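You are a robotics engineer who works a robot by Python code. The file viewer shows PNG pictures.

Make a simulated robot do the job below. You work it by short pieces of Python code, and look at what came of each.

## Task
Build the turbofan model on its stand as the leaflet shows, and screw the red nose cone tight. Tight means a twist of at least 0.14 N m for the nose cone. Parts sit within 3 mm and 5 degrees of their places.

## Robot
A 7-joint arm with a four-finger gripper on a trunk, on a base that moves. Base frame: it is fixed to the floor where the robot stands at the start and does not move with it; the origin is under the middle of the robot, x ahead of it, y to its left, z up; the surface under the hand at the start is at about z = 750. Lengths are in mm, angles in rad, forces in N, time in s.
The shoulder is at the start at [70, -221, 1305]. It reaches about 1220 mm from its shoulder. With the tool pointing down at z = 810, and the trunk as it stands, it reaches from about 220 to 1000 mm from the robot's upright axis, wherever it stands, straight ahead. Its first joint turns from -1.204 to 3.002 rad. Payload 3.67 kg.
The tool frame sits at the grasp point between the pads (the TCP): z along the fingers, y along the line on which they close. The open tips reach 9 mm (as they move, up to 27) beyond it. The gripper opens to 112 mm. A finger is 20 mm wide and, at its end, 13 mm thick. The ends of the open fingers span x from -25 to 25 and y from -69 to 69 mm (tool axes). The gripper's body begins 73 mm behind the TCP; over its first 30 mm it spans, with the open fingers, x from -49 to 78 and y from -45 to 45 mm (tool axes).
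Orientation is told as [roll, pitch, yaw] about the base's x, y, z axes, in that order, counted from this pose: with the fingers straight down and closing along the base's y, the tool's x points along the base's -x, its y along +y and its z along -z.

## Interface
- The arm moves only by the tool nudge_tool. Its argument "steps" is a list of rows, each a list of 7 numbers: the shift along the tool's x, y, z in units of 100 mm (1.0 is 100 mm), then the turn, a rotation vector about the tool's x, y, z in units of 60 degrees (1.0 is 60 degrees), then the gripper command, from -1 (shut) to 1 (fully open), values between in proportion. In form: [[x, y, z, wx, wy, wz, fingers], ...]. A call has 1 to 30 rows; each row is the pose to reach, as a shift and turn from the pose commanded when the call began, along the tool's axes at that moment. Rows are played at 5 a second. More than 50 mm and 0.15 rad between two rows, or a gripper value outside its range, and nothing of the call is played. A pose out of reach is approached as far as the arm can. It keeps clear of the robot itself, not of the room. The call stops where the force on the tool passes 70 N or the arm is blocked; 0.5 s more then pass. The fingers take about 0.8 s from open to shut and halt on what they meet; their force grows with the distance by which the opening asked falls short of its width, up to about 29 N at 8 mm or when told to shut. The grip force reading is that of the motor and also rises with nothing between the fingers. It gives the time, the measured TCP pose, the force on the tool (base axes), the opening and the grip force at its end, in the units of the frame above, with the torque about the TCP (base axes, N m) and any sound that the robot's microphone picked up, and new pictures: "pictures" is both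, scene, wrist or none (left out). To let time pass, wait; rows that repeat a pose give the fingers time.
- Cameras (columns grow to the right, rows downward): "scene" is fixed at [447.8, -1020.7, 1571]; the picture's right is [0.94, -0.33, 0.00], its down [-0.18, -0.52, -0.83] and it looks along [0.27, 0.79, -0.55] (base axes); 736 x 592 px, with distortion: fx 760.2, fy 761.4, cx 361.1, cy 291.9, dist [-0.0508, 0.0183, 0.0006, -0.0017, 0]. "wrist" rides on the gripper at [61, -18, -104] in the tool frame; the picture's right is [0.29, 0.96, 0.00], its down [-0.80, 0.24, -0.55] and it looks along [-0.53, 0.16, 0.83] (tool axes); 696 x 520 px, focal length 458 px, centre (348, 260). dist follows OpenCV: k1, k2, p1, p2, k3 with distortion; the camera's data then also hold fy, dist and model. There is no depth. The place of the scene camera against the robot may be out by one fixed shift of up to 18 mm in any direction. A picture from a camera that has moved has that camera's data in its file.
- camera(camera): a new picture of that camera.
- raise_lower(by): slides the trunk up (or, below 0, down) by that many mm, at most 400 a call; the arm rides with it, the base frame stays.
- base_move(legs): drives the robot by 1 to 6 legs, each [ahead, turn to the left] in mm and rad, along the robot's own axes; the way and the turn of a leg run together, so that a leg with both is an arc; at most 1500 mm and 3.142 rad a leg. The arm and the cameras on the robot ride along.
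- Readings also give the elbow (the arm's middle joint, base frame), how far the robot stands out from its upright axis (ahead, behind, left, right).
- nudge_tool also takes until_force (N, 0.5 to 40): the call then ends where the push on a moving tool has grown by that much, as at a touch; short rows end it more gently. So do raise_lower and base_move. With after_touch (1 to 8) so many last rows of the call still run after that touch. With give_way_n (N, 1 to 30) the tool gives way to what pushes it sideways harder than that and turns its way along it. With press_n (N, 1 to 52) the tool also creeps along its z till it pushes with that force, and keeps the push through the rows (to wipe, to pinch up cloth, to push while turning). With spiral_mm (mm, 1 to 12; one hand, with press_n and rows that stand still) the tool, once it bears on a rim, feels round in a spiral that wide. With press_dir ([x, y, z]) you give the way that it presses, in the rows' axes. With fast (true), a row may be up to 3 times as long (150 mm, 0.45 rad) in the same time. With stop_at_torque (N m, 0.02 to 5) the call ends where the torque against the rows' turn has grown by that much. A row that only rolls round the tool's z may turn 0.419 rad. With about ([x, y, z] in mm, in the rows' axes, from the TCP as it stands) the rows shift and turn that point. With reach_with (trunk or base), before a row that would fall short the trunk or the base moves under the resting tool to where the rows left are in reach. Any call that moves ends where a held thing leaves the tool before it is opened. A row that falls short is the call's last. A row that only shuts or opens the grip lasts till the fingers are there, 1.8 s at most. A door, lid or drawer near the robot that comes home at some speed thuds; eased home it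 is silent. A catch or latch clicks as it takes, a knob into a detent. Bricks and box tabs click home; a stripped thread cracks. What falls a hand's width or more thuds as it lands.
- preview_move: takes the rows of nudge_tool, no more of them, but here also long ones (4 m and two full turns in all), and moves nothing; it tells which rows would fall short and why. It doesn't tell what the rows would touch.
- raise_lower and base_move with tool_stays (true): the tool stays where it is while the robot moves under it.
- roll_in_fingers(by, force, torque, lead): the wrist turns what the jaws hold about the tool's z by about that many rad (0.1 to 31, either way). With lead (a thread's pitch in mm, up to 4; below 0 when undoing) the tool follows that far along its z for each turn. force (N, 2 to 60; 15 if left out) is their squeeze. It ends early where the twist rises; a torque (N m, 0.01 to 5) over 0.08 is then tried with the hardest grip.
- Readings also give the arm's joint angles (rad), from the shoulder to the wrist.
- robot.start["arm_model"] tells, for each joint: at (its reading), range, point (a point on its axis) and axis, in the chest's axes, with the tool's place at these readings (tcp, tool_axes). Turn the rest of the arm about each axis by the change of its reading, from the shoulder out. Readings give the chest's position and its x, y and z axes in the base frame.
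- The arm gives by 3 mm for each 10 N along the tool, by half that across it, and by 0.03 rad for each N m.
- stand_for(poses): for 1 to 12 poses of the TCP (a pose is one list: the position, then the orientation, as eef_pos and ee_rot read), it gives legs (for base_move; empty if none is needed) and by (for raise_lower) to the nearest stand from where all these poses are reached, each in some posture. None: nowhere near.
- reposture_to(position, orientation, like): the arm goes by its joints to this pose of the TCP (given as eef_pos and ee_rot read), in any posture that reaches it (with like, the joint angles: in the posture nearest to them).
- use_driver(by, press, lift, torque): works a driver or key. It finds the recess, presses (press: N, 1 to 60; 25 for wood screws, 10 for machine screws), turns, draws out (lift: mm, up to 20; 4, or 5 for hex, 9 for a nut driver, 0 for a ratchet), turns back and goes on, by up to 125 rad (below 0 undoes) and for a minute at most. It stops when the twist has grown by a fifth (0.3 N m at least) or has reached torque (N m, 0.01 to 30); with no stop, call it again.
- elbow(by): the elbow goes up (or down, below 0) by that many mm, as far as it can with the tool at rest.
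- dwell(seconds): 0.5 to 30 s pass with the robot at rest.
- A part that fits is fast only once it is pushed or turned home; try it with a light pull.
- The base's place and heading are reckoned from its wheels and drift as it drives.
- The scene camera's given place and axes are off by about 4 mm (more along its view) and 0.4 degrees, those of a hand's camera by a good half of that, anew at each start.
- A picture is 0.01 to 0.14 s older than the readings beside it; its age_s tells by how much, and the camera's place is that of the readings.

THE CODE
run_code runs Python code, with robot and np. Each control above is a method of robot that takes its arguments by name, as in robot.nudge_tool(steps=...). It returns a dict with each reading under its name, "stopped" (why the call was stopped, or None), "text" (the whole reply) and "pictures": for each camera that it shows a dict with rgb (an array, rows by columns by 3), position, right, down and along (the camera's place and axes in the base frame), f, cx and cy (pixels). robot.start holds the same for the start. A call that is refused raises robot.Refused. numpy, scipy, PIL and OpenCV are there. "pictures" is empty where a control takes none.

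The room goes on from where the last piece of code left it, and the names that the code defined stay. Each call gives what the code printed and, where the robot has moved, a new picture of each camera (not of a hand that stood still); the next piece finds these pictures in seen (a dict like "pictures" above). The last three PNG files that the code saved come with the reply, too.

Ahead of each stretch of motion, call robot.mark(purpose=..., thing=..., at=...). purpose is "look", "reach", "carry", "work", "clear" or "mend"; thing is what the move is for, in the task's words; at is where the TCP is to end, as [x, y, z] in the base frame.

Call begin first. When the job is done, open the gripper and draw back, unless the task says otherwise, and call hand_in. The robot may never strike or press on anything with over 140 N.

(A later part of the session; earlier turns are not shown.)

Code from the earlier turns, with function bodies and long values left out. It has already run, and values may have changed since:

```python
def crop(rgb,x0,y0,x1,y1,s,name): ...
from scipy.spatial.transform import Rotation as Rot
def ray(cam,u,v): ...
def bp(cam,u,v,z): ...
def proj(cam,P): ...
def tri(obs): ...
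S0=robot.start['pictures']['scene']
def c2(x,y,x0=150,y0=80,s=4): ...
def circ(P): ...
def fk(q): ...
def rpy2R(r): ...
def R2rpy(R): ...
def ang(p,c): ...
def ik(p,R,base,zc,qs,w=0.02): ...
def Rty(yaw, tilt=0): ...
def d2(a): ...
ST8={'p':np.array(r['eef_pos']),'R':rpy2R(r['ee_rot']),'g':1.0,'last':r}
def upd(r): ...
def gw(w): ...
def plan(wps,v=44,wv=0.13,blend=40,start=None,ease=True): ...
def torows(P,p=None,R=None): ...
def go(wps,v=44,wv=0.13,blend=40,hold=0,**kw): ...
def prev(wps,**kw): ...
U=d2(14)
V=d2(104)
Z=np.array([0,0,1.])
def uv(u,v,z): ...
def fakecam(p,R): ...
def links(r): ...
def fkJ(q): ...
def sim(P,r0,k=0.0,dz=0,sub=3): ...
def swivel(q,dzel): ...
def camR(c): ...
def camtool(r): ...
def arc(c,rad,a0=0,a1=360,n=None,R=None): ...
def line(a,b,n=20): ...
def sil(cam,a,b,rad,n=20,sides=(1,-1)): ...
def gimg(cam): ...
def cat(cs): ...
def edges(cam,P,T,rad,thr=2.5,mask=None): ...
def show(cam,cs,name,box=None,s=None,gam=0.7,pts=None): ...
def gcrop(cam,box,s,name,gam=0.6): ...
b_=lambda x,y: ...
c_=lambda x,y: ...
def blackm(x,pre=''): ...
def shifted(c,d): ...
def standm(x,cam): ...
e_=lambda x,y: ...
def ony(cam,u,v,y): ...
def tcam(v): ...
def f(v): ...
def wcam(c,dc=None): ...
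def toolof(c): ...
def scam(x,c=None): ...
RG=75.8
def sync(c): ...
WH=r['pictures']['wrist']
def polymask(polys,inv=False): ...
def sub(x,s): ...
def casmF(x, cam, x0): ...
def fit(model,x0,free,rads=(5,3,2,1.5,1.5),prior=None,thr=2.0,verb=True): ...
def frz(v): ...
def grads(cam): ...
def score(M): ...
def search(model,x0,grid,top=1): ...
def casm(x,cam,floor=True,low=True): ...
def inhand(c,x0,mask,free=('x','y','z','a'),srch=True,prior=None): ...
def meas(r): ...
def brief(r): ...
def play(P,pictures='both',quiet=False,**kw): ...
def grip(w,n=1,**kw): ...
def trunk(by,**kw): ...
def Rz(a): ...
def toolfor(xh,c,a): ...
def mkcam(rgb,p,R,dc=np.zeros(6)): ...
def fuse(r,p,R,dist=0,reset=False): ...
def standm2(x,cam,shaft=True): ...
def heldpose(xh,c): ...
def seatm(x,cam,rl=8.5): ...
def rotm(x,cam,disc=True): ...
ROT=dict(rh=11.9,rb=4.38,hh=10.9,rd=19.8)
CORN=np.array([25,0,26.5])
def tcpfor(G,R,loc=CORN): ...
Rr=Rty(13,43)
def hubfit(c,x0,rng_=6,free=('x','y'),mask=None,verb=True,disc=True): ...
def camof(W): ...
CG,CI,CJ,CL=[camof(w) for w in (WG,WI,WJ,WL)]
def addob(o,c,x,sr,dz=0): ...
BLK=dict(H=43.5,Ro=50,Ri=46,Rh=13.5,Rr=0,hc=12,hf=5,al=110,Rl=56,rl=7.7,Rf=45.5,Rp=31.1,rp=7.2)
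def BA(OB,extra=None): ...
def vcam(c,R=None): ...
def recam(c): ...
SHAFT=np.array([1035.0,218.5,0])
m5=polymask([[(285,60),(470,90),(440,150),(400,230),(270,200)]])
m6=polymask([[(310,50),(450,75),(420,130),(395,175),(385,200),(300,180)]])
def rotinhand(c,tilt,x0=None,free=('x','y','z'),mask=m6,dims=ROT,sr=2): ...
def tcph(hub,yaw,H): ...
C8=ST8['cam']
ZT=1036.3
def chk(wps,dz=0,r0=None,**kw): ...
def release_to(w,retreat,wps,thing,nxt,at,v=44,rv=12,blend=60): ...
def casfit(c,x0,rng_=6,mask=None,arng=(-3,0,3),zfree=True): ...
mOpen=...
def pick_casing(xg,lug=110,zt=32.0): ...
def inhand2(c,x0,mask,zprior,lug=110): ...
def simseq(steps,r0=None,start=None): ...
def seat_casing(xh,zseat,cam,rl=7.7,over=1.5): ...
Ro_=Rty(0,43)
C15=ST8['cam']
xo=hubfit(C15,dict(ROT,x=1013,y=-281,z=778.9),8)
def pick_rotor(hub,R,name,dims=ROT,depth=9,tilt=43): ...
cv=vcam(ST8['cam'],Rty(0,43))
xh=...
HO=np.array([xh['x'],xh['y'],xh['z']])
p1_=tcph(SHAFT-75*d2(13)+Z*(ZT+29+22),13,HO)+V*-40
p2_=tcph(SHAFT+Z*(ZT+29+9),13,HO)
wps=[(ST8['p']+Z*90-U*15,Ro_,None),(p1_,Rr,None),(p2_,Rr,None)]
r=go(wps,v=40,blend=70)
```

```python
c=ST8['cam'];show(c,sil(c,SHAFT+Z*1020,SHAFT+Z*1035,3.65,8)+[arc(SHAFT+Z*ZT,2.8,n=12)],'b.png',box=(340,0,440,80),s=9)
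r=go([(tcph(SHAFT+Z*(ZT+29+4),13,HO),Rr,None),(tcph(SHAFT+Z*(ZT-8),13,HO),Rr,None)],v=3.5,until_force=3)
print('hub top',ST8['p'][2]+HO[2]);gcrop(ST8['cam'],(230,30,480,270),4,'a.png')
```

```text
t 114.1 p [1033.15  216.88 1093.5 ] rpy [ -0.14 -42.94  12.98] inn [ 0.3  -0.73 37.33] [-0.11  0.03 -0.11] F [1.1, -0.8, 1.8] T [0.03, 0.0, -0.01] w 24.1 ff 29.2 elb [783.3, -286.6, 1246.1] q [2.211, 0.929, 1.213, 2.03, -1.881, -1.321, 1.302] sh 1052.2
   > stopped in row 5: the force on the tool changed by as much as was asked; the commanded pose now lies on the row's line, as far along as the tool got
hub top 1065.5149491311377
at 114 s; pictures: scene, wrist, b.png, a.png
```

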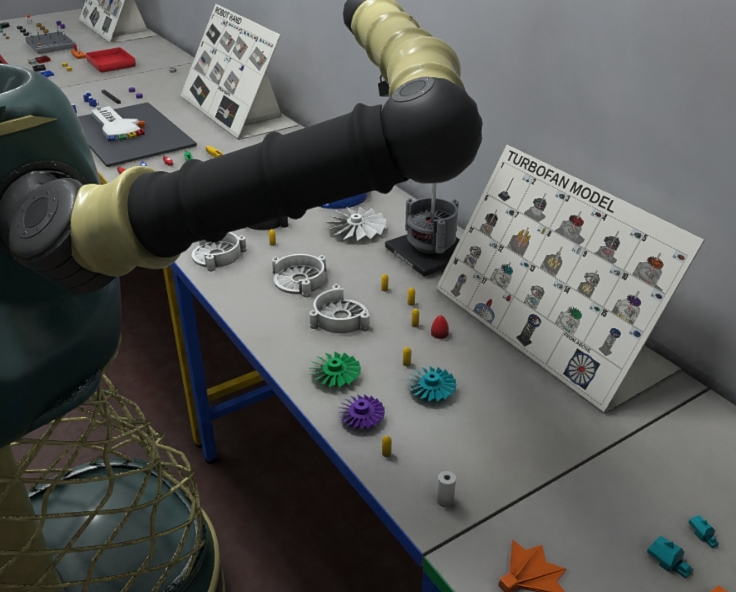

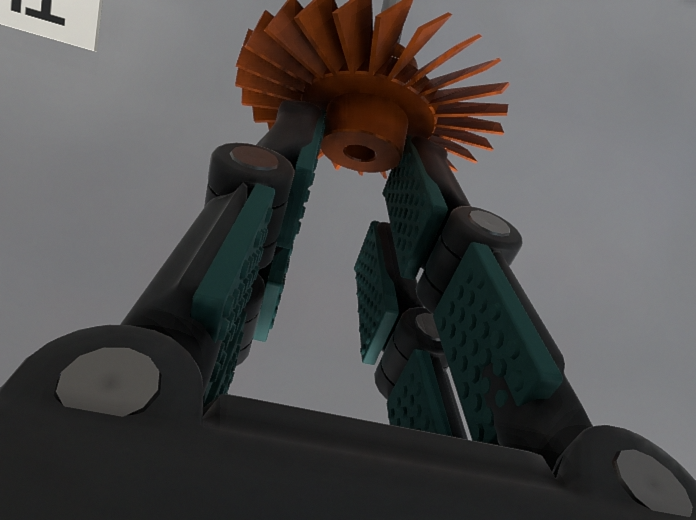

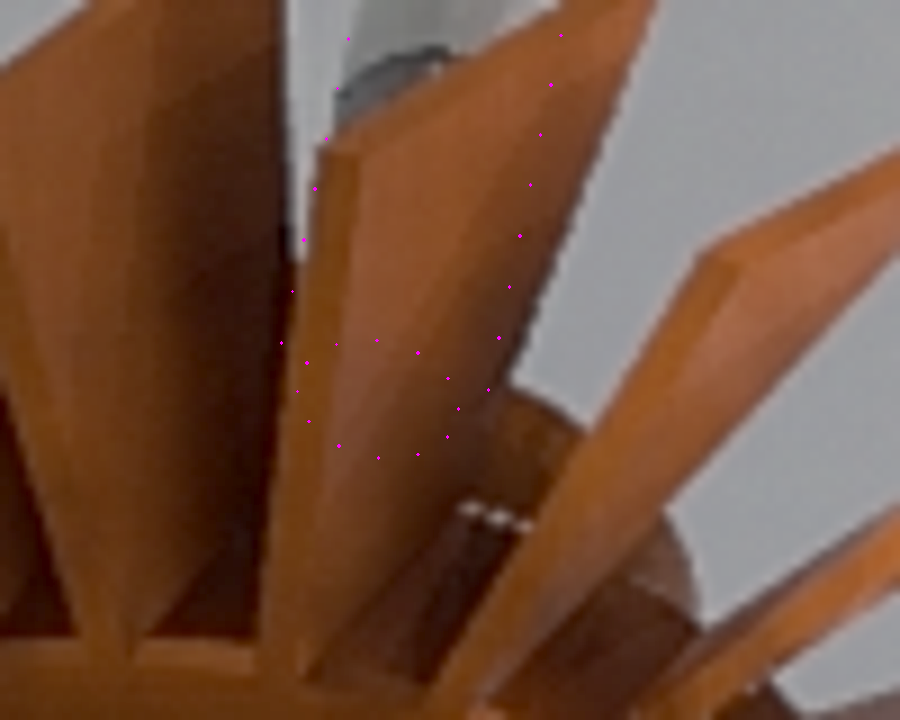

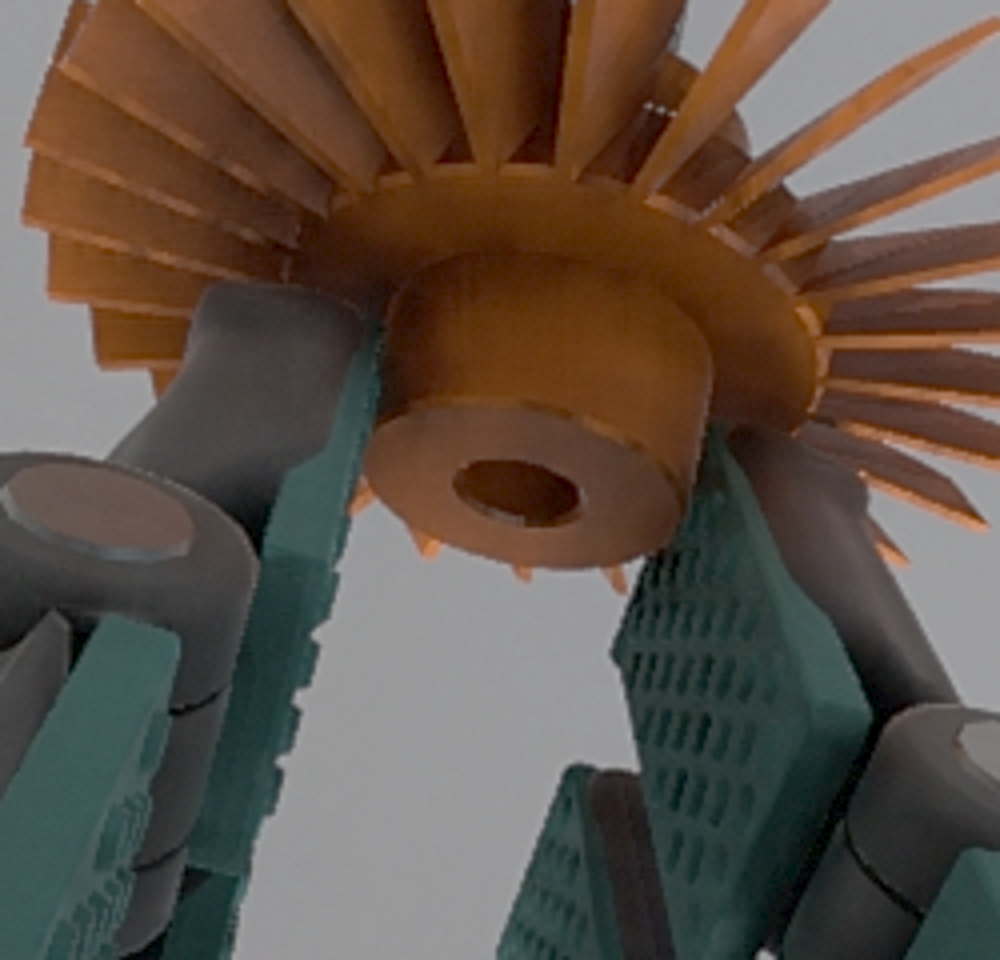

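```python
c2_=ST8['cam'];cH=c
def tipm(x,cam):
    cc=np.array([x['x'],x['y'],0]);w=cam['position']-cc;aw=np.degrees(np.arctan2(w[1],w[0]))
    return sil(cam,cc+Z*(x['zr']-25),cc+Z*(x['zr']-1),3.9,24)+[arc(cc+Z*x['zr'],x['rr'],aw-65,aw+65,16)]
m8=polymask([[(318,172),(345,178),(335,235),(308,230)]])
xt8=fit(lambda x:[(C8,tipm(x,C8),m8)],dict(x=1035,y=218.5,zr=1024.5,rr=3.8),['x','y','zr'],rads=(2,1.5,1.2),prior={'x':(1035,0.1)})
for nm,cc in(('a.png',cH),('b.png',c2_)):
    xr_,cv=rotinhand(cc,43,x0=xh,free=('x','y','z','rx','ry'),sr=1)
    hub=cc['p']+Rot.from_matrix(cc['R']@Rty(0,43).T).apply([xh['x'],xh['y'],xh['z']]);print('hub',hub)
    show(cc,tipm(xt8,cc)+[arc(hub-Z*29,11.9,n=40),arc(hub-Z*29,4.4,n=16)],nm,box=(340,0,440,85),s=10)
```

```text
{'x': (1035.01, 0.1), 'y': (218.52, 0.06), 'zr': (1024.62, 0.1)} n 36 / 64 med 0.2
search [(225, [-0.2, -0.2]), (209, [0.5, -0.2]), (188, [-0.2, 0.5])]
{'x': (2.26, 0.27), 'y': (0.25, 0.06), 'z': (-27.93, 0.16), 'rx': (0.16, 0.3), 'ry': (-1.33, 0.23)} n 78 / 106 med 0.24
hub [1034.64  218.82 1073.64]
search [(212, [-0.2, -0.2]), (196, [0.5, -0.2]), (192, [-0.2, 0.5])]
{'x': (2.16, 0.26), 'y': (0.21, 0.06), 'z': (-27.86, 0.16), 'rx': (0.1, 0.31), 'ry': (-1.51, 0.22)} n 78 / 106 med 0.28
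hub [1035.29  217.71 1065.51]
at 114 s; pictures: a.png, b.png
```

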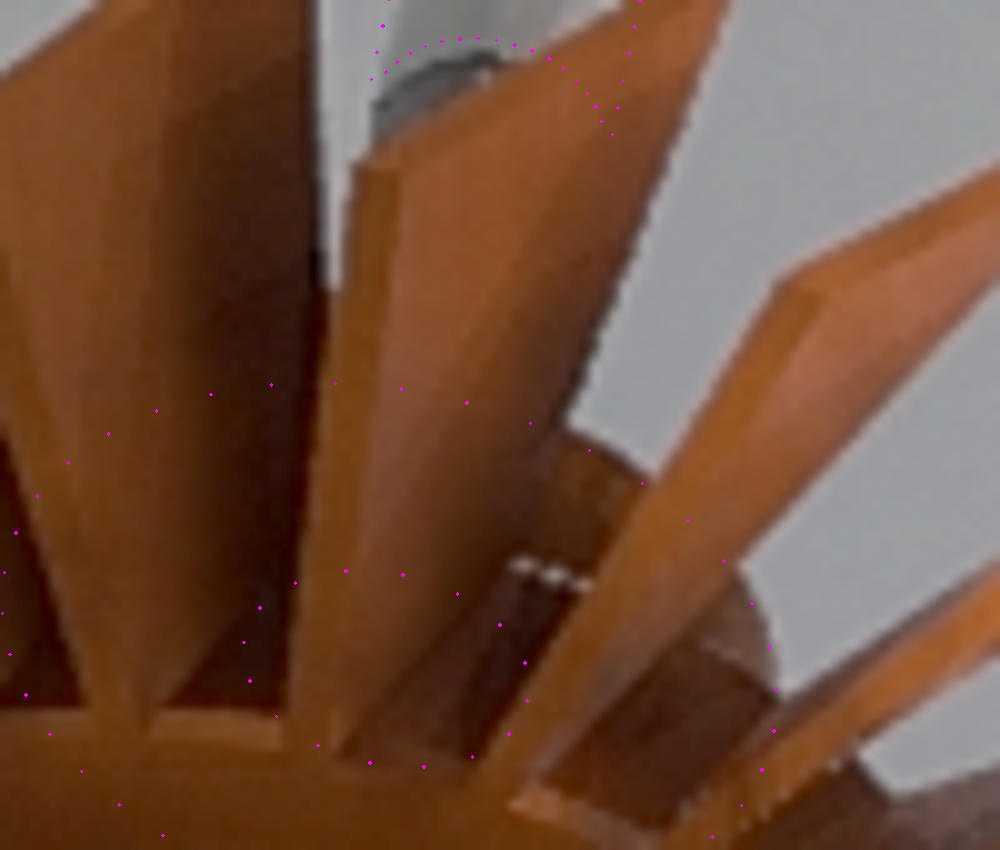

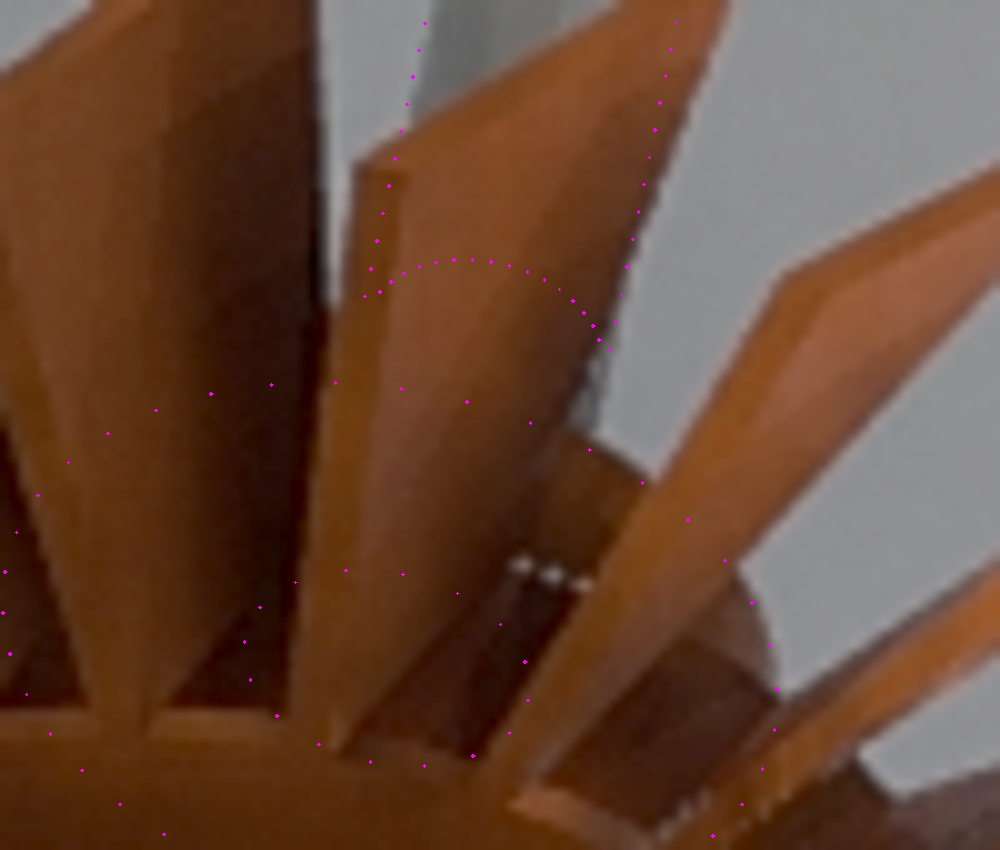

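```python
d=0.8*d2(13)+1.1*d2(103);p_=ST8['p']+d
P=[(ST8['p']+Z*1.0+d*0.5,Rr,-1),(p_+Z*1.0,Rr,-1)];P+=plan([(p_-Z*37,Rr,None)],v=3.5,start=P[-1])
r=play(P,until_force=3)
print('hub top',ST8['p'][2]+HO[2]);gcrop(ST8['cam'],(230,30,480,270),4,'a.png')
```

```text
t 115.7 p [1032.95  218.94 1092.35] rpy [ -0.09 -42.8   12.94] inn [-0.73  0.81 35.96] [-0.11  0.18 -0.12] F [-0.5, -1.1, 0.1] T [-0.01, -0.01, -0.01] w 24.1 ff 29.0 elb [786.9, -282.7, 1245.0] q [2.213, 0.925, 1.21, 2.026, -1.88, -1.319, 1.304] sh 1052.2
   > stopped in row 5: the force on the tool changed by as much as was asked; the commanded pose now lies on the row's line, as far along as the tool got
hub top 1064.3609186467957
at 116 s; pictures: scene, wrist, a.png
```

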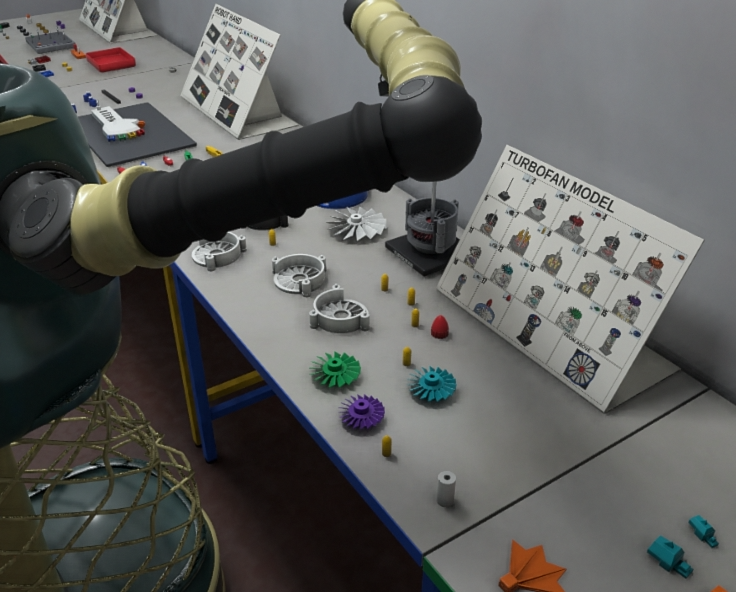

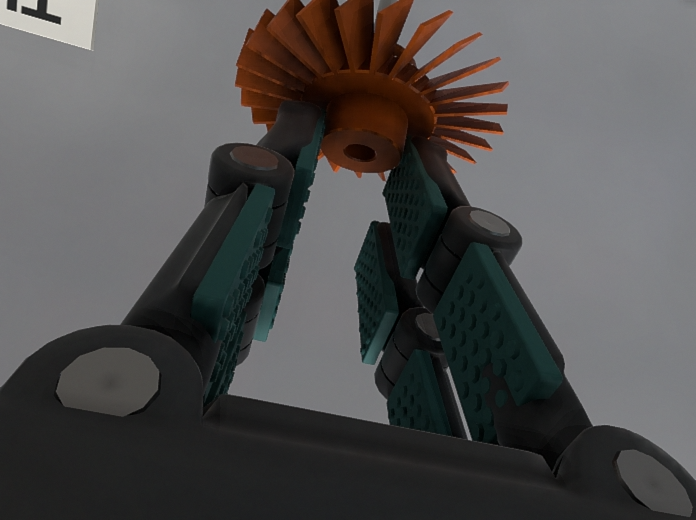

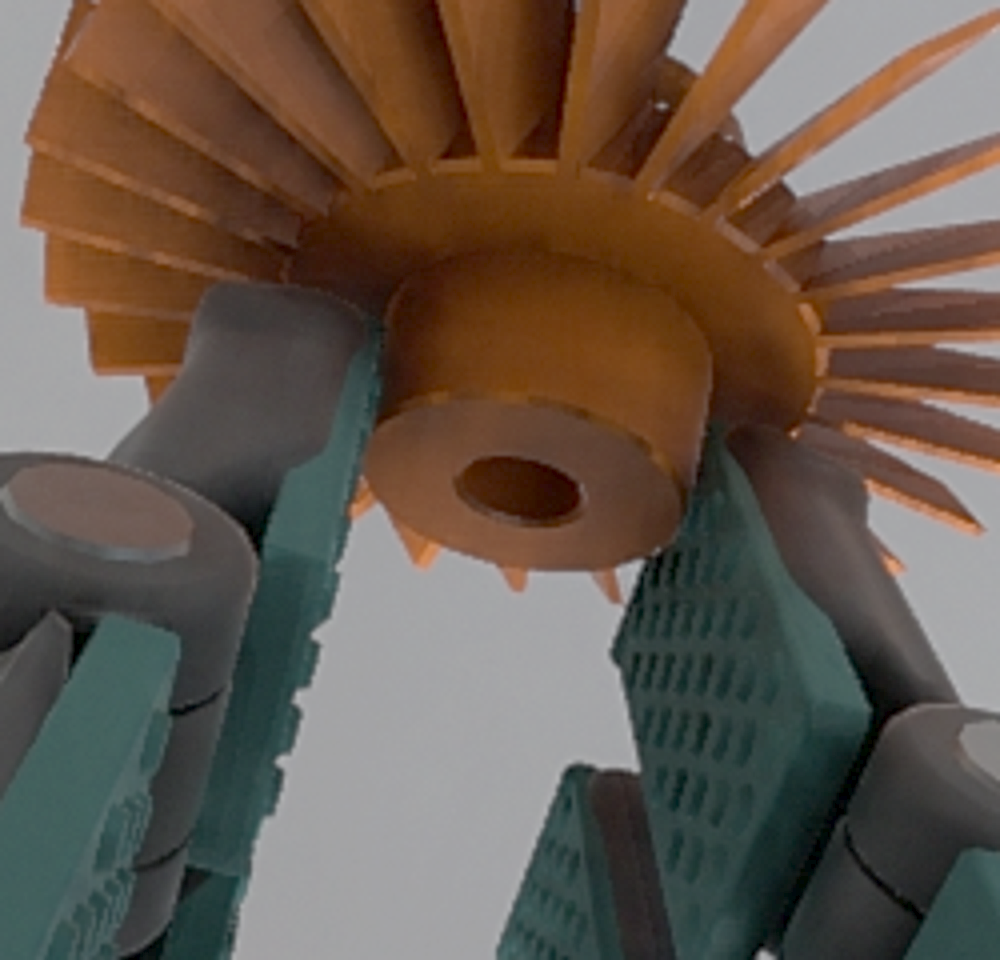

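```python
xr_,cv=rotinhand(ST8['cam'],43,x0=xh,free=('x','y','z','rx','ry'),sr=1)
p_=ST8['p']+1.3*d2(13)
P=[(p_,Rr,-1),(p_-Z*1,Rr,-1)];P+=plan([(p_-Z*36,Rr,None)],v=3,start=P[-1])
r=play(P,until_force=5)
print('hub top',ST8['p'][2]+HO[2]);gcrop(ST8['cam'],(230,30,480,270),4,'a.png')
xr_,cv=rotinhand(ST8['cam'],43,x0=xh,free=('x','y','z','rx','ry'),sr=1)
```

```text
search [(215, [-0.2, -0.2]), (199, [0.5, -0.2]), (185, [-0.2, 0.5])]
{'x': (0.86, 0.29), 'y': (0.19, 0.06), 'z': (-27.26, 0.17), 'rx': (0.0, 0.36), 'ry': (-2.57, 0.24)} n 81 / 106 med 0.36
t 119.0 p [1034.87  219.24 1056.08] rpy [  0.25 -43.    13.02] inn [ 1.26  0.02 -0.53] [0.35 0.08 0.38] F [-0.7, -0.2, -0.1] T [0.03, 0.02, 0.02] w 24.1 ff 28.8 elb [790.1, -287.7, 1234.2] q [2.183, 0.937, 1.175, 2.054, -1.936, -1.274, 1.342] sh 1052.2
hub top 1028.085709244846
search [(167, [-0.2, -0.2]), (152, [-0.2, 0.5]), (149, [0.5, 0.5])]
{'x': (0.22, 0.3), 'y': (0.06, 0.07), 'z': (-26.92, 0.18), 'rx': (0.4, 0.35), 'ry': (-1.78, 0.32)} n 73 / 106 med 0.38
at 119 s; pictures: scene, wrist, a.png
```

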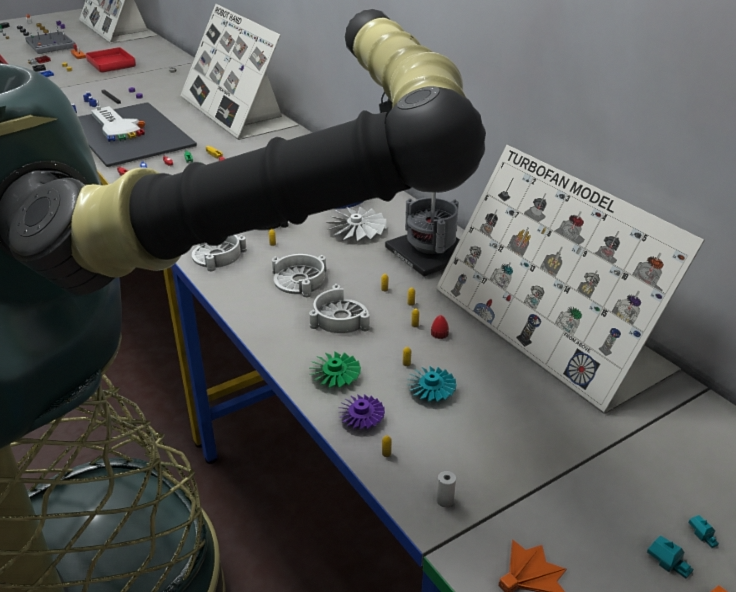

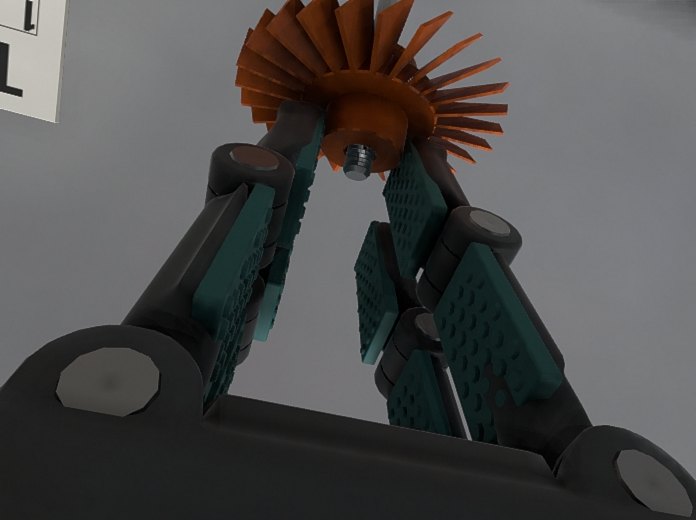

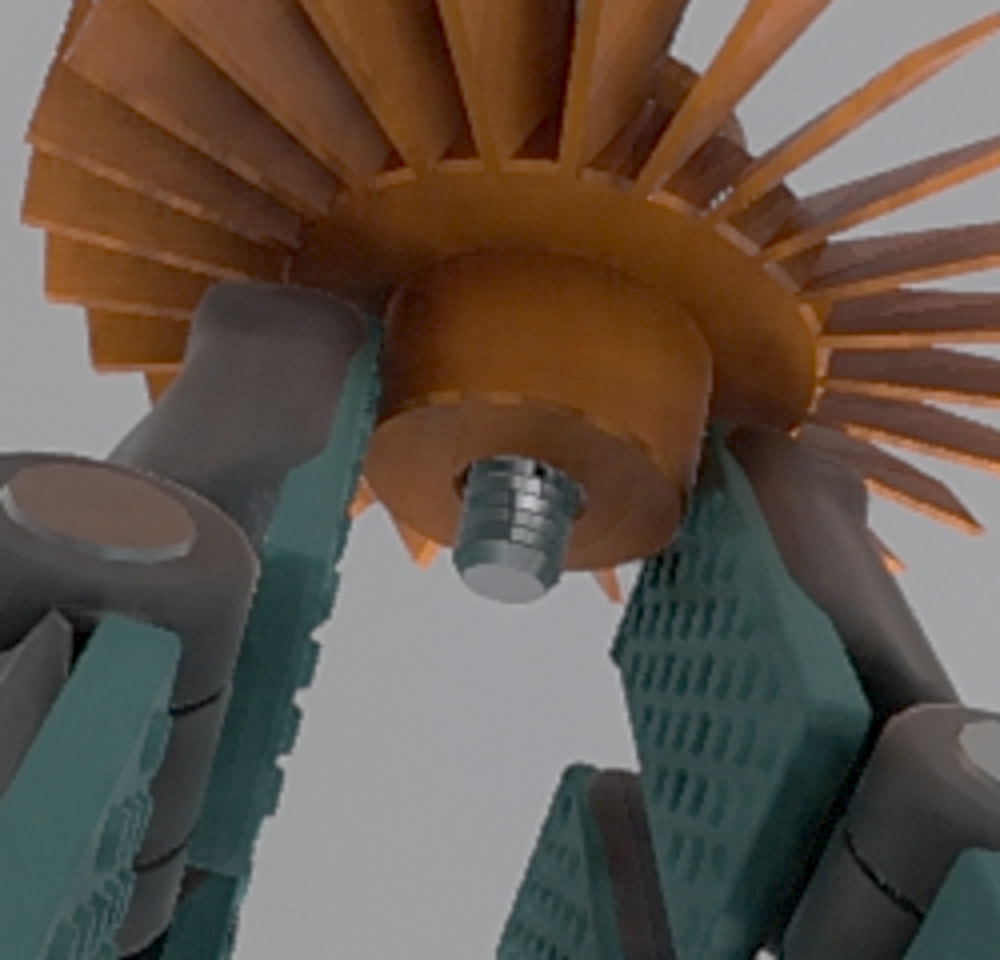

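```python
HO=np.array([0.3,0.1,-27.1])
r=go([(ST8['p']-Z*22,None,None)],v=5,until_force=4,pictures='none')
if not r['stopped']:
    r=trunk(-(ST8['p'][2]+HO[2]-852.2-9))
    if not r['stopped']:
        r=go([(ST8['p']-Z*11.5,None,None)],v=2.5,until_force=3);print('hub top z',ST8['p'][2]+HO[2])
        gcrop(ST8['cam'],(0,0,696,520),2,'a.png')
```

```text
t 120.7 p [1034.9   219.09 1034.3 ] rpy [  0.17 -43.12  13.09] inn [ 0.13 -0.64  0.92] [-0.09 -0.4   0.04] F [1.4, -0.4, -0.4] T [-0.01, 0.03, 0.0] w 23.5 ff 29.3 elb [793.2, -288.5, 1222.9] q [2.154, 0.941, 1.168, 2.072, -1.981, -1.265, 1.367] sh 1052.4
t 123.2 p [1034.9   218.69  888.46] rpy [  0.15 -43.19  13.14] inn [ 0.  -1.   0.4] [ 0.01 -0.27  0.12] F [-0.3, 0.3, -0.1] T [-0.02, 0.0, 0.0] w 23.5 ff 28.9 elb [794.4, -287.4, 1076.8] q [2.15, 0.942, 1.171, 2.072, -1.983, -1.267, 1.367] sh 907.8
t 125.0 p [1035.51  218.22  879.73] rpy [  0.09 -43.39  13.31] inn [ 0.61 -0.47  2.78] [ 0.   -0.2   0.13] F [-0.1, -0.3, 1.2] T [-0.01, -0.03, -0.01] w 23.5 ff 29.1 elb [797.2, -287.4, 1076.0] q [2.143, 0.942, 1.162, 2.077, -1.997, -1.258, 1.377] sh 907.6
   > stopped in row 6: the force on the tool changed by as much as was asked; the commanded pose now lies on the row's line, as far along as the tool got
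hub top z 852.6302301019817
at 125 s; pictures: scene, wrist, a.png
```

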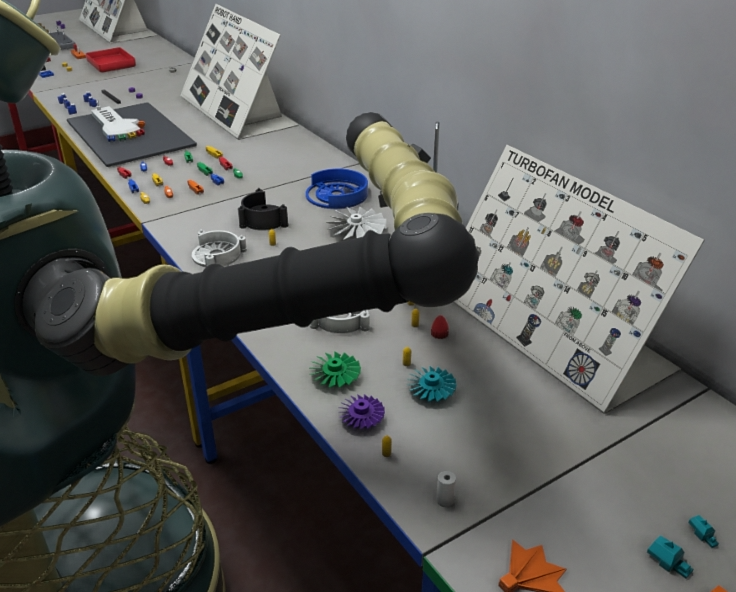

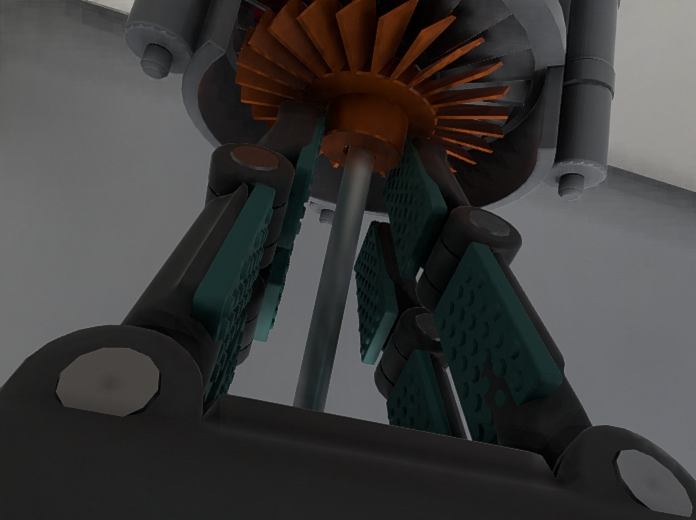

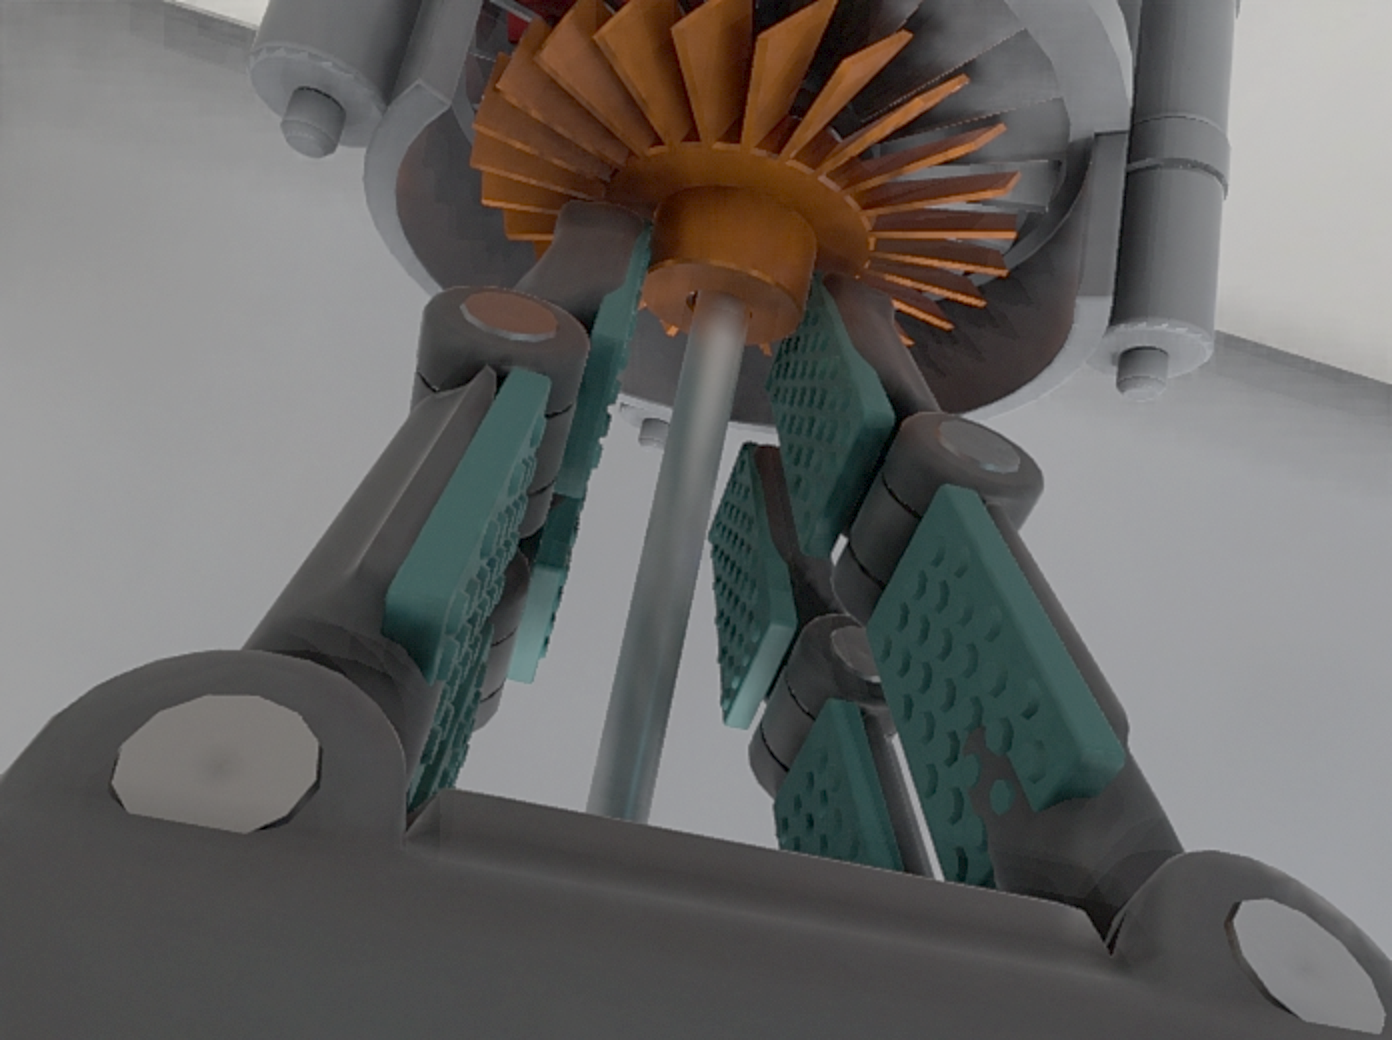

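```python
cK=np.array([745.9,481.8,0]);aK=-162.7
pgK=cK+RG*d2(aK+110);RgK=Rty(aK+110-180)
zb=-ST8['R'][:,2]
w1=[(ST8['p']+zb*36,None,gw(38)),(ST8['p']+zb*110,None,gw(45)),(pgK+Z*905+[30,-50,0],Rty(90,10),1),(pgK+Z*875,RgK,1)]
pT,RT=toolfor(dict(x=76,y=0,z=-32,a=70),SHAFT+Z*1050,13)
for dz in (0,140):
    simseq([('go',w1+[(pgK+Z*782,None,None)]),('trunk',dz),('go',[(pgK+Z*1000,Rty(100),None),(np.array([860,370,1085]),Rty(10),None),(pT+[-60,50,5],RT,None),(pT,RT,None),(pT-Z*198,RT,None)])])
```

```text
23 rows; elbow max (743, -397, 1121) min (830, -257, 1075) end (830, -257, 1075) q [ 1.95  0.48  1.33  1.95 -1.28 -1.4  -0.42] margins [0.69 0.88 1.16 0.33 0.89 0.52 1.62] err 0.0
trunk 0 elbow z 1075.0
34 rows; elbow max (664, -261, 1304) min (825, -258, 1089) end (715, -303, 1239) q [ 2.42  0.51  0.71  1.68 -0.85 -1.24  2.11] margins [0.39 0.82 1.16 0.58 1.62 0.41 0.89] err 0.0
23 rows; elbow max (743, -397, 1121) min (830, -257, 1075) end (830, -257, 1075) q [ 1.95  0.48  1.33  1.95 -1.28 -1.4  -0.42] margins [0.69 0.88 1.16 0.33 0.89 0.52 1.62] err 0.0
trunk 140 elbow z 1215.0
33 rows; elbow max (710, -289, 1391) min (827, -257, 1224) end (765, -311, 1309) q [ 2.24  0.55  0.73  1.75 -1.03 -1.09  2.22] margins [0.53 0.88 1.23 0.57 1.6  0.57 0.78] err 0.0
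at 125 s; pictures: none, as the robot has not moved
```

```python
r=release_to(38,w1[:1],w1[1:],"orange rotor","black casing",pgK+Z*782,v=40)
C16=ST8['cam']
BLK.update(H=43.6,hc=12)
mod=lambda x:[(C16,casm(x,C16),mOpen)]
xg=casfit(C16,dict(BLK,x=cK[0],y=cK[1],z=750,a=aK),4,mask=mOpen)
xg=fit(mod,xg,list('xyza')+['H','hc','Rp','rp','Rf'],rads=(1.5,1.2),thr=1.2);show(C16,casm(xg,C16),'a.png',gam=0.5)
```

```text
t 125.6 p [1035.65  218.5   879.47] rpy [  0.1  -43.38  13.27] inn [ 0.39  0.78 -0.73] [ 0.01  0.02 -0.05] F [-0.7, 0.3, -0.4] T [-0.02, -0.01, 0.01] w 37.4 ff 0.1 elb [796.4, -285.1, 1076.3] q [2.143, 0.941, 1.161, 2.077, -1.997, -1.258, 1.379] sh 907.7
   > mean force: [-0.15, 0.18, 0.14]
t 130.9 p [791.86 421.51 875.73] rpy [  0.11   0.   127.26] inn [0.05 0.   1.24] [-0.2   0.25 -0.12] F [0.0, 0.6, 0.4] T [-0.02, 0.03, 0.0] w 111.9 ff 0.2 elb [855.2, -54.4, 1112.6] q [2.023, 0.482, 1.422, 1.89, -1.166, -1.515, -0.45] sh 907.4
search [(1145, [np.float64(-2.0), np.float64(0.0), 0.0]), (1074, [np.float64(-2.0), np.float64(-1.0), 0.0]), (1052, [np.float64(-1.0), np.float64(0.0), 0.0])]
{'x': (744.98, 0.05), 'y': (480.65, 0.05), 'z': (751.84, 0.09), 'a': (-162.63, 0.06)} n 358 / 383 med 0.26
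{'x': (744.61, 0.06), 'y': (481.04, 0.06), 'z': (749.85, 0.21), 'a': (-162.6, 0.06), 'H': (45.15, 0.15), 'hc': (13.16, 0.13), 'Rp': (31.03, 0.05), 'rp': (7.23, 0.04), 'Rf': (45.49, 0.07)} n 357 / 383 med 0.15
at 131 s; pictures: scene, wrist, a.png
```

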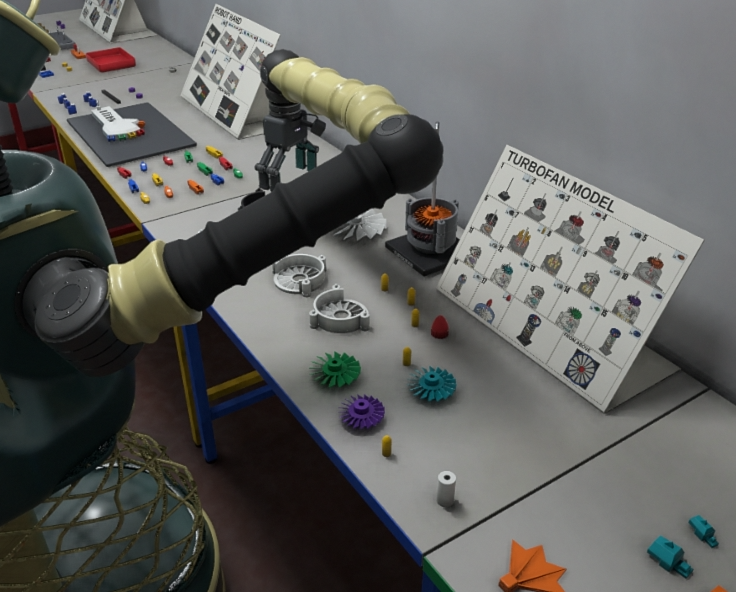

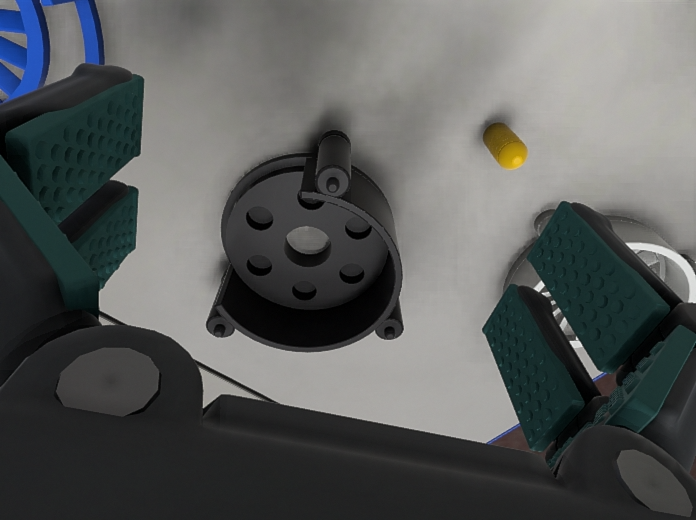

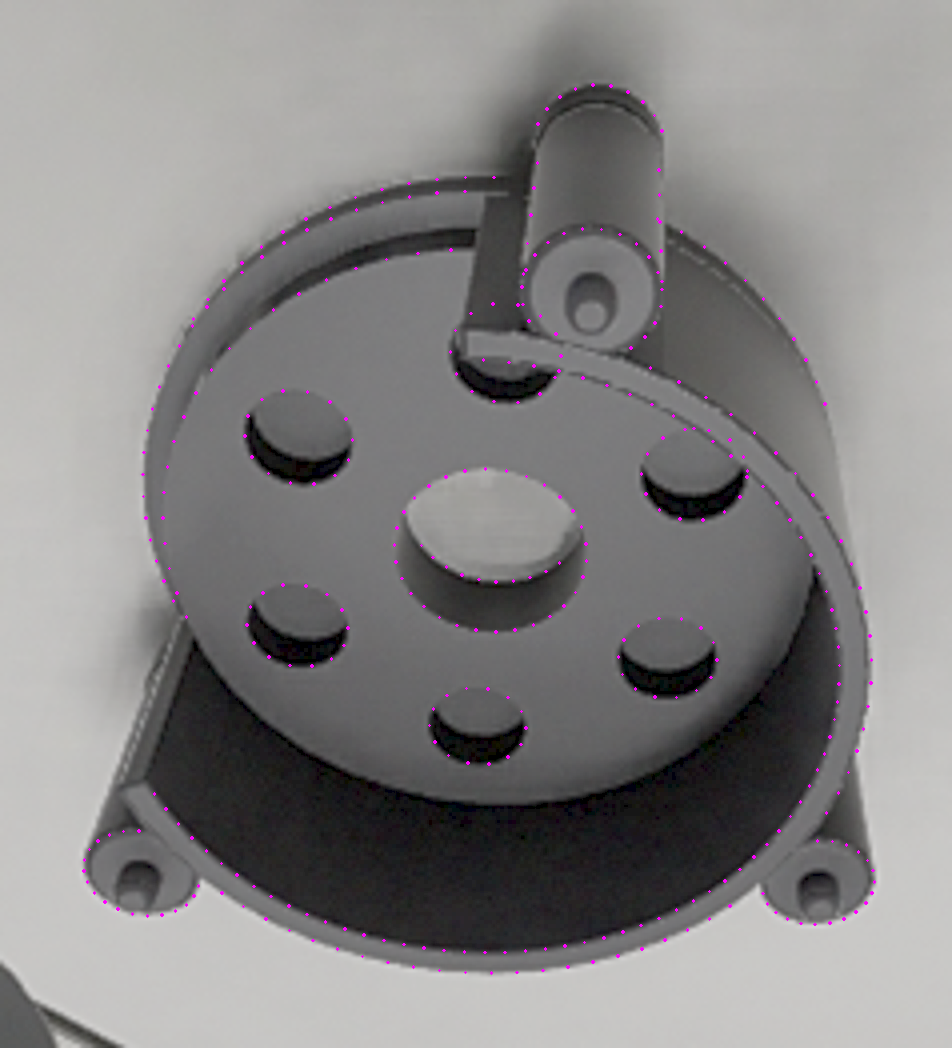

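```python
CH=camof(WH);CI_=recam(CI);CJ_=recam(CJ);CL_=recam(CL);CG_=recam(CG)
gcrop(CJ_,(0,65,130,175),9,'a.png',0.9)
def canm(x,cam):
    c=np.array([x['x'],x['y'],x['z']]);w=cam['position']-c;aw=np.degrees(np.arctan2(w[1],w[0]))
    return sil(cam,c+Z*2,c+Z*x['hc'],x['r'],12)+[arc(c+Z*x['b'],x['r'],aw-80,aw+80,20),arc(c+Z*x['h'],x['rt'],n=12)]
print(tri([(CG_,131.3,20.5),(CI_,52.5,67.5),(CJ_,15,146),(CL_,129,73)]))
print(bp(C16,516,160,780),bp(C16,498,138,750))
xg['hp']=5
def pocketm(x,cam):
    c=np.array([xg['x'],xg['y'],xg['z']+x['hp']]);cs=[]
    for k in(0,180,240,300):
        q=c+31*d2(xg['a']+k);w=cam['position']-q;aw=np.degrees(np.arctan2(w[1],w[0]));cs.append(arc(q,7.2,aw+130,aw+230,10))
    return cs
xp=search(lambda x:[(C16,pocketm(x,C16))],{'hp':5},{'hp':np.arange(-3,5,.5)});xp=fit(lambda x:[(C16,pocketm(x,C16))],xp,['hp'],rads=(1.5,1.2))
gcrop(S0,(375,265,425,335),14,'b.png',0.9);gcrop(C16,(470,110,540,180),12,'c.png',0.9)
```

```text
(array([ 744.06, -282.2 ,  784.03]), [0.6706897736460397, 0.4972064456335329, 0.21370727243007034, 0.756775825702962])
[731.98 365.9  780.  ] [731.94 365.85 750.  ]
search [(139, [0.0]), (139, [0.5]), (139, [1.0])]
{'hp': (6.14, 0.09)} n 40 / 40 med 0.11
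at 131 s; pictures: a.png, b.png, c.png
```

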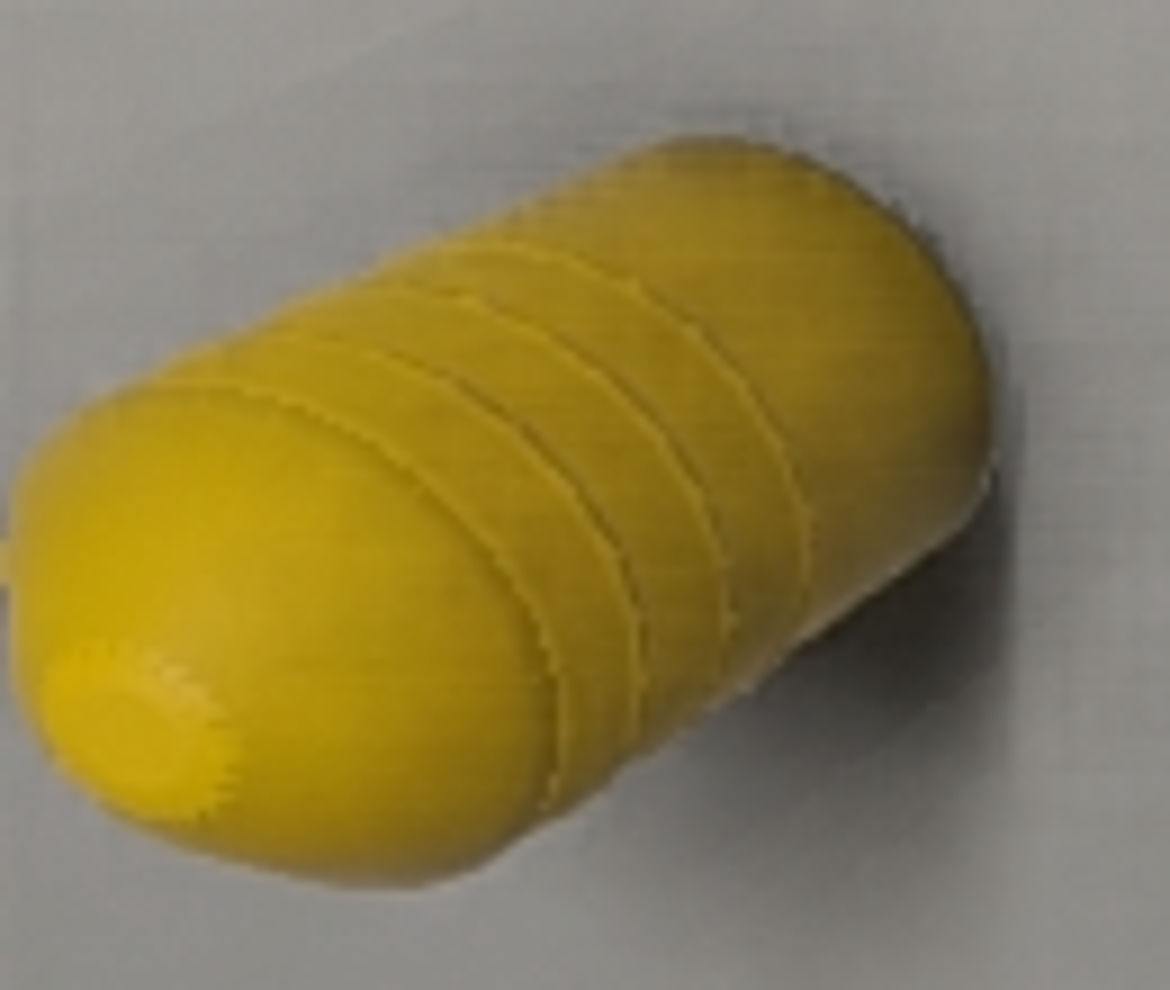

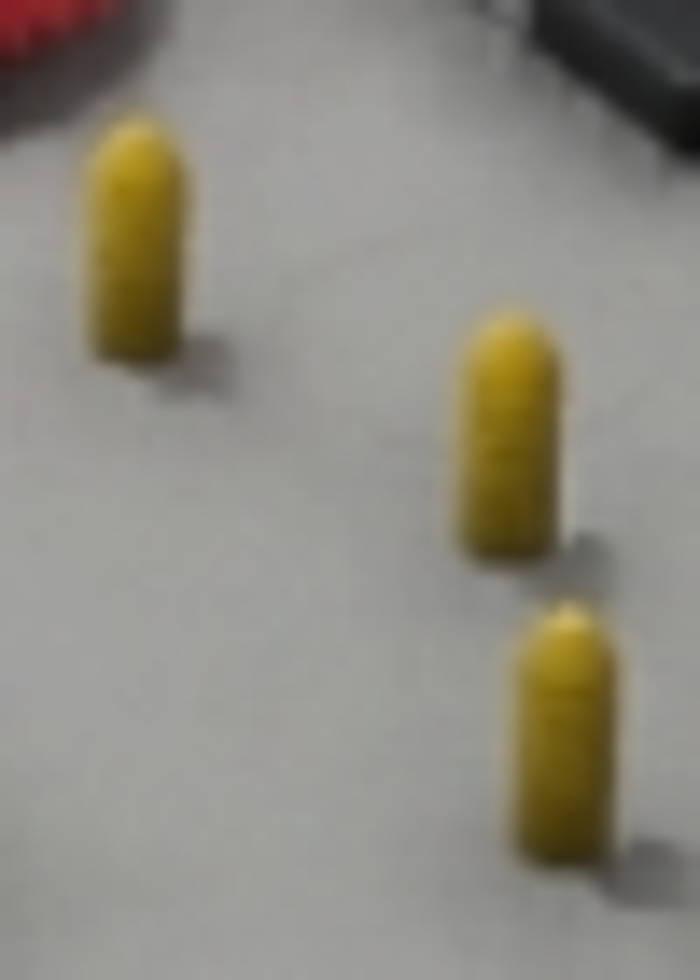

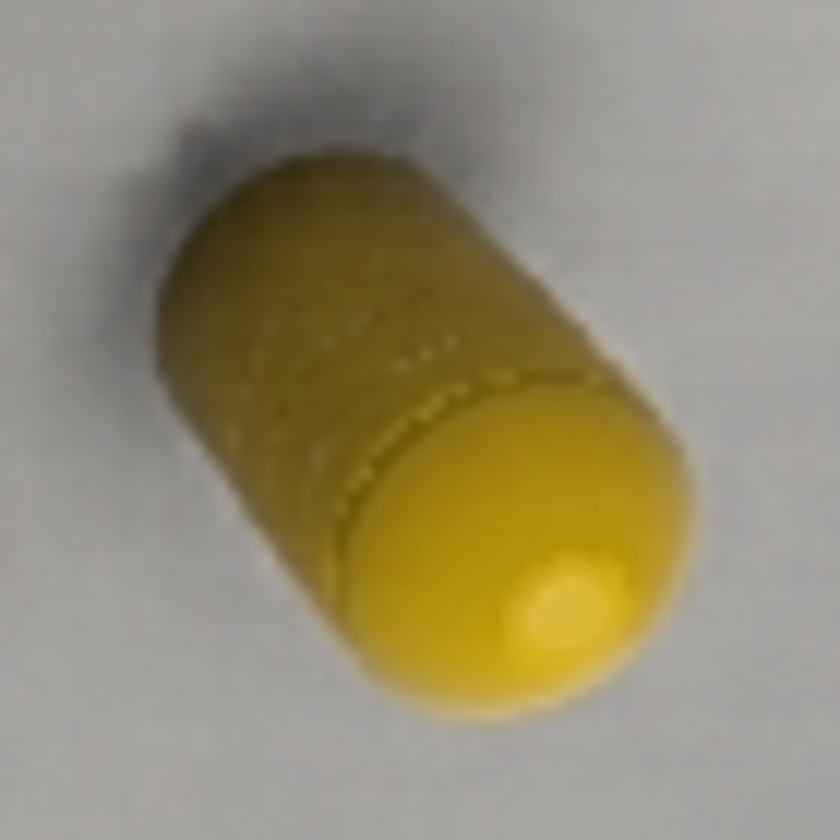

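```python
def canm(x,cam,rings=True):
    Rp=Rot.from_rotvec(np.radians([x.get('rx',0),x.get('ry',0),0])).as_matrix()
    c=np.array([x['x'],x['y'],x['z']]);w=Rp.T@(cam['position']-c);aw=np.degrees(np.arctan2(w[1],w[0]))
    cs=sil({'position':w},Z*2,Z*x['hc'],x['r'],14)+[arc(Z*x['b'],x['r'],aw-80,aw+80,24),arc(Z*x['hc'],x['r'],aw-70,aw+70,16),arc(Z*x['h'],x['rt'],n=12)]
    return [(P@Rp.T+c,T@Rp.T) for P,T in cs]
CAN=dict(r=6.7,b=0.5,hc=23,h=32,rt=2)
for c,xy,nm,bx in((CJ_,(744.3,-282.2),'a.png',(0,65,130,175)),(C16,(732,365.9),'b.png',(470,110,540,180))):
    mod=lambda x:[(c,canm(x,c))]
    x=dict(CAN,x=xy[0],y=xy[1],z=750)
    x=search(mod,x,{'x':np.arange(-3,3.1,.5),'y':np.arange(-3,3.1,.5),'r':[-.4,0,.4]});x=search(mod,x,{'hc':np.arange(-4,4.1,.5),'h':np.arange(-4,4.1,.5)})
    x=fit(mod,x,['x','y','r','hc','h','rt'],rads=(2,1.5,1.2),thr=1);show(c,canm(x,c),nm,box=bx,gam=0.9)
```

```text
search [(210, [0.0, 0.0, 0.4]), (206, [0.5, 1.0, 0.0]), (203, [0.0, -0.5, 0.4])]
search [(229, [1.0, 2.0]), (229, [-4.0, 2.0]), (228, [0.0, 2.0])]
{'x': (744.57, 0.03), 'y': (-281.62, 0.06), 'r': (6.9, 0.02), 'hc': (24.38, 0.1), 'h': (35.02, 0.11), 'rt': (2.02, 0.06)} n 71 / 80 med 0.13
search [(230, [1.0, 0.0, 0.4]), (229, [1.5, 0.0, 0.0]), (228, [1.5, 0.0, 0.4])]
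search [(244, [2.5, 1.0]), (244, [2.0, 1.0]), (243, [2.5, 2.0])]
{'x': (734.03, 0.09), 'y': (366.12, 0.03), 'r': (6.91, 0.04), 'hc': (27.87, 0.21), 'h': (35.51, 0.26), 'rt': (2.35, 0.1)} n 75 / 80 med 0.11
at 131 s; pictures: a.png, b.png
```

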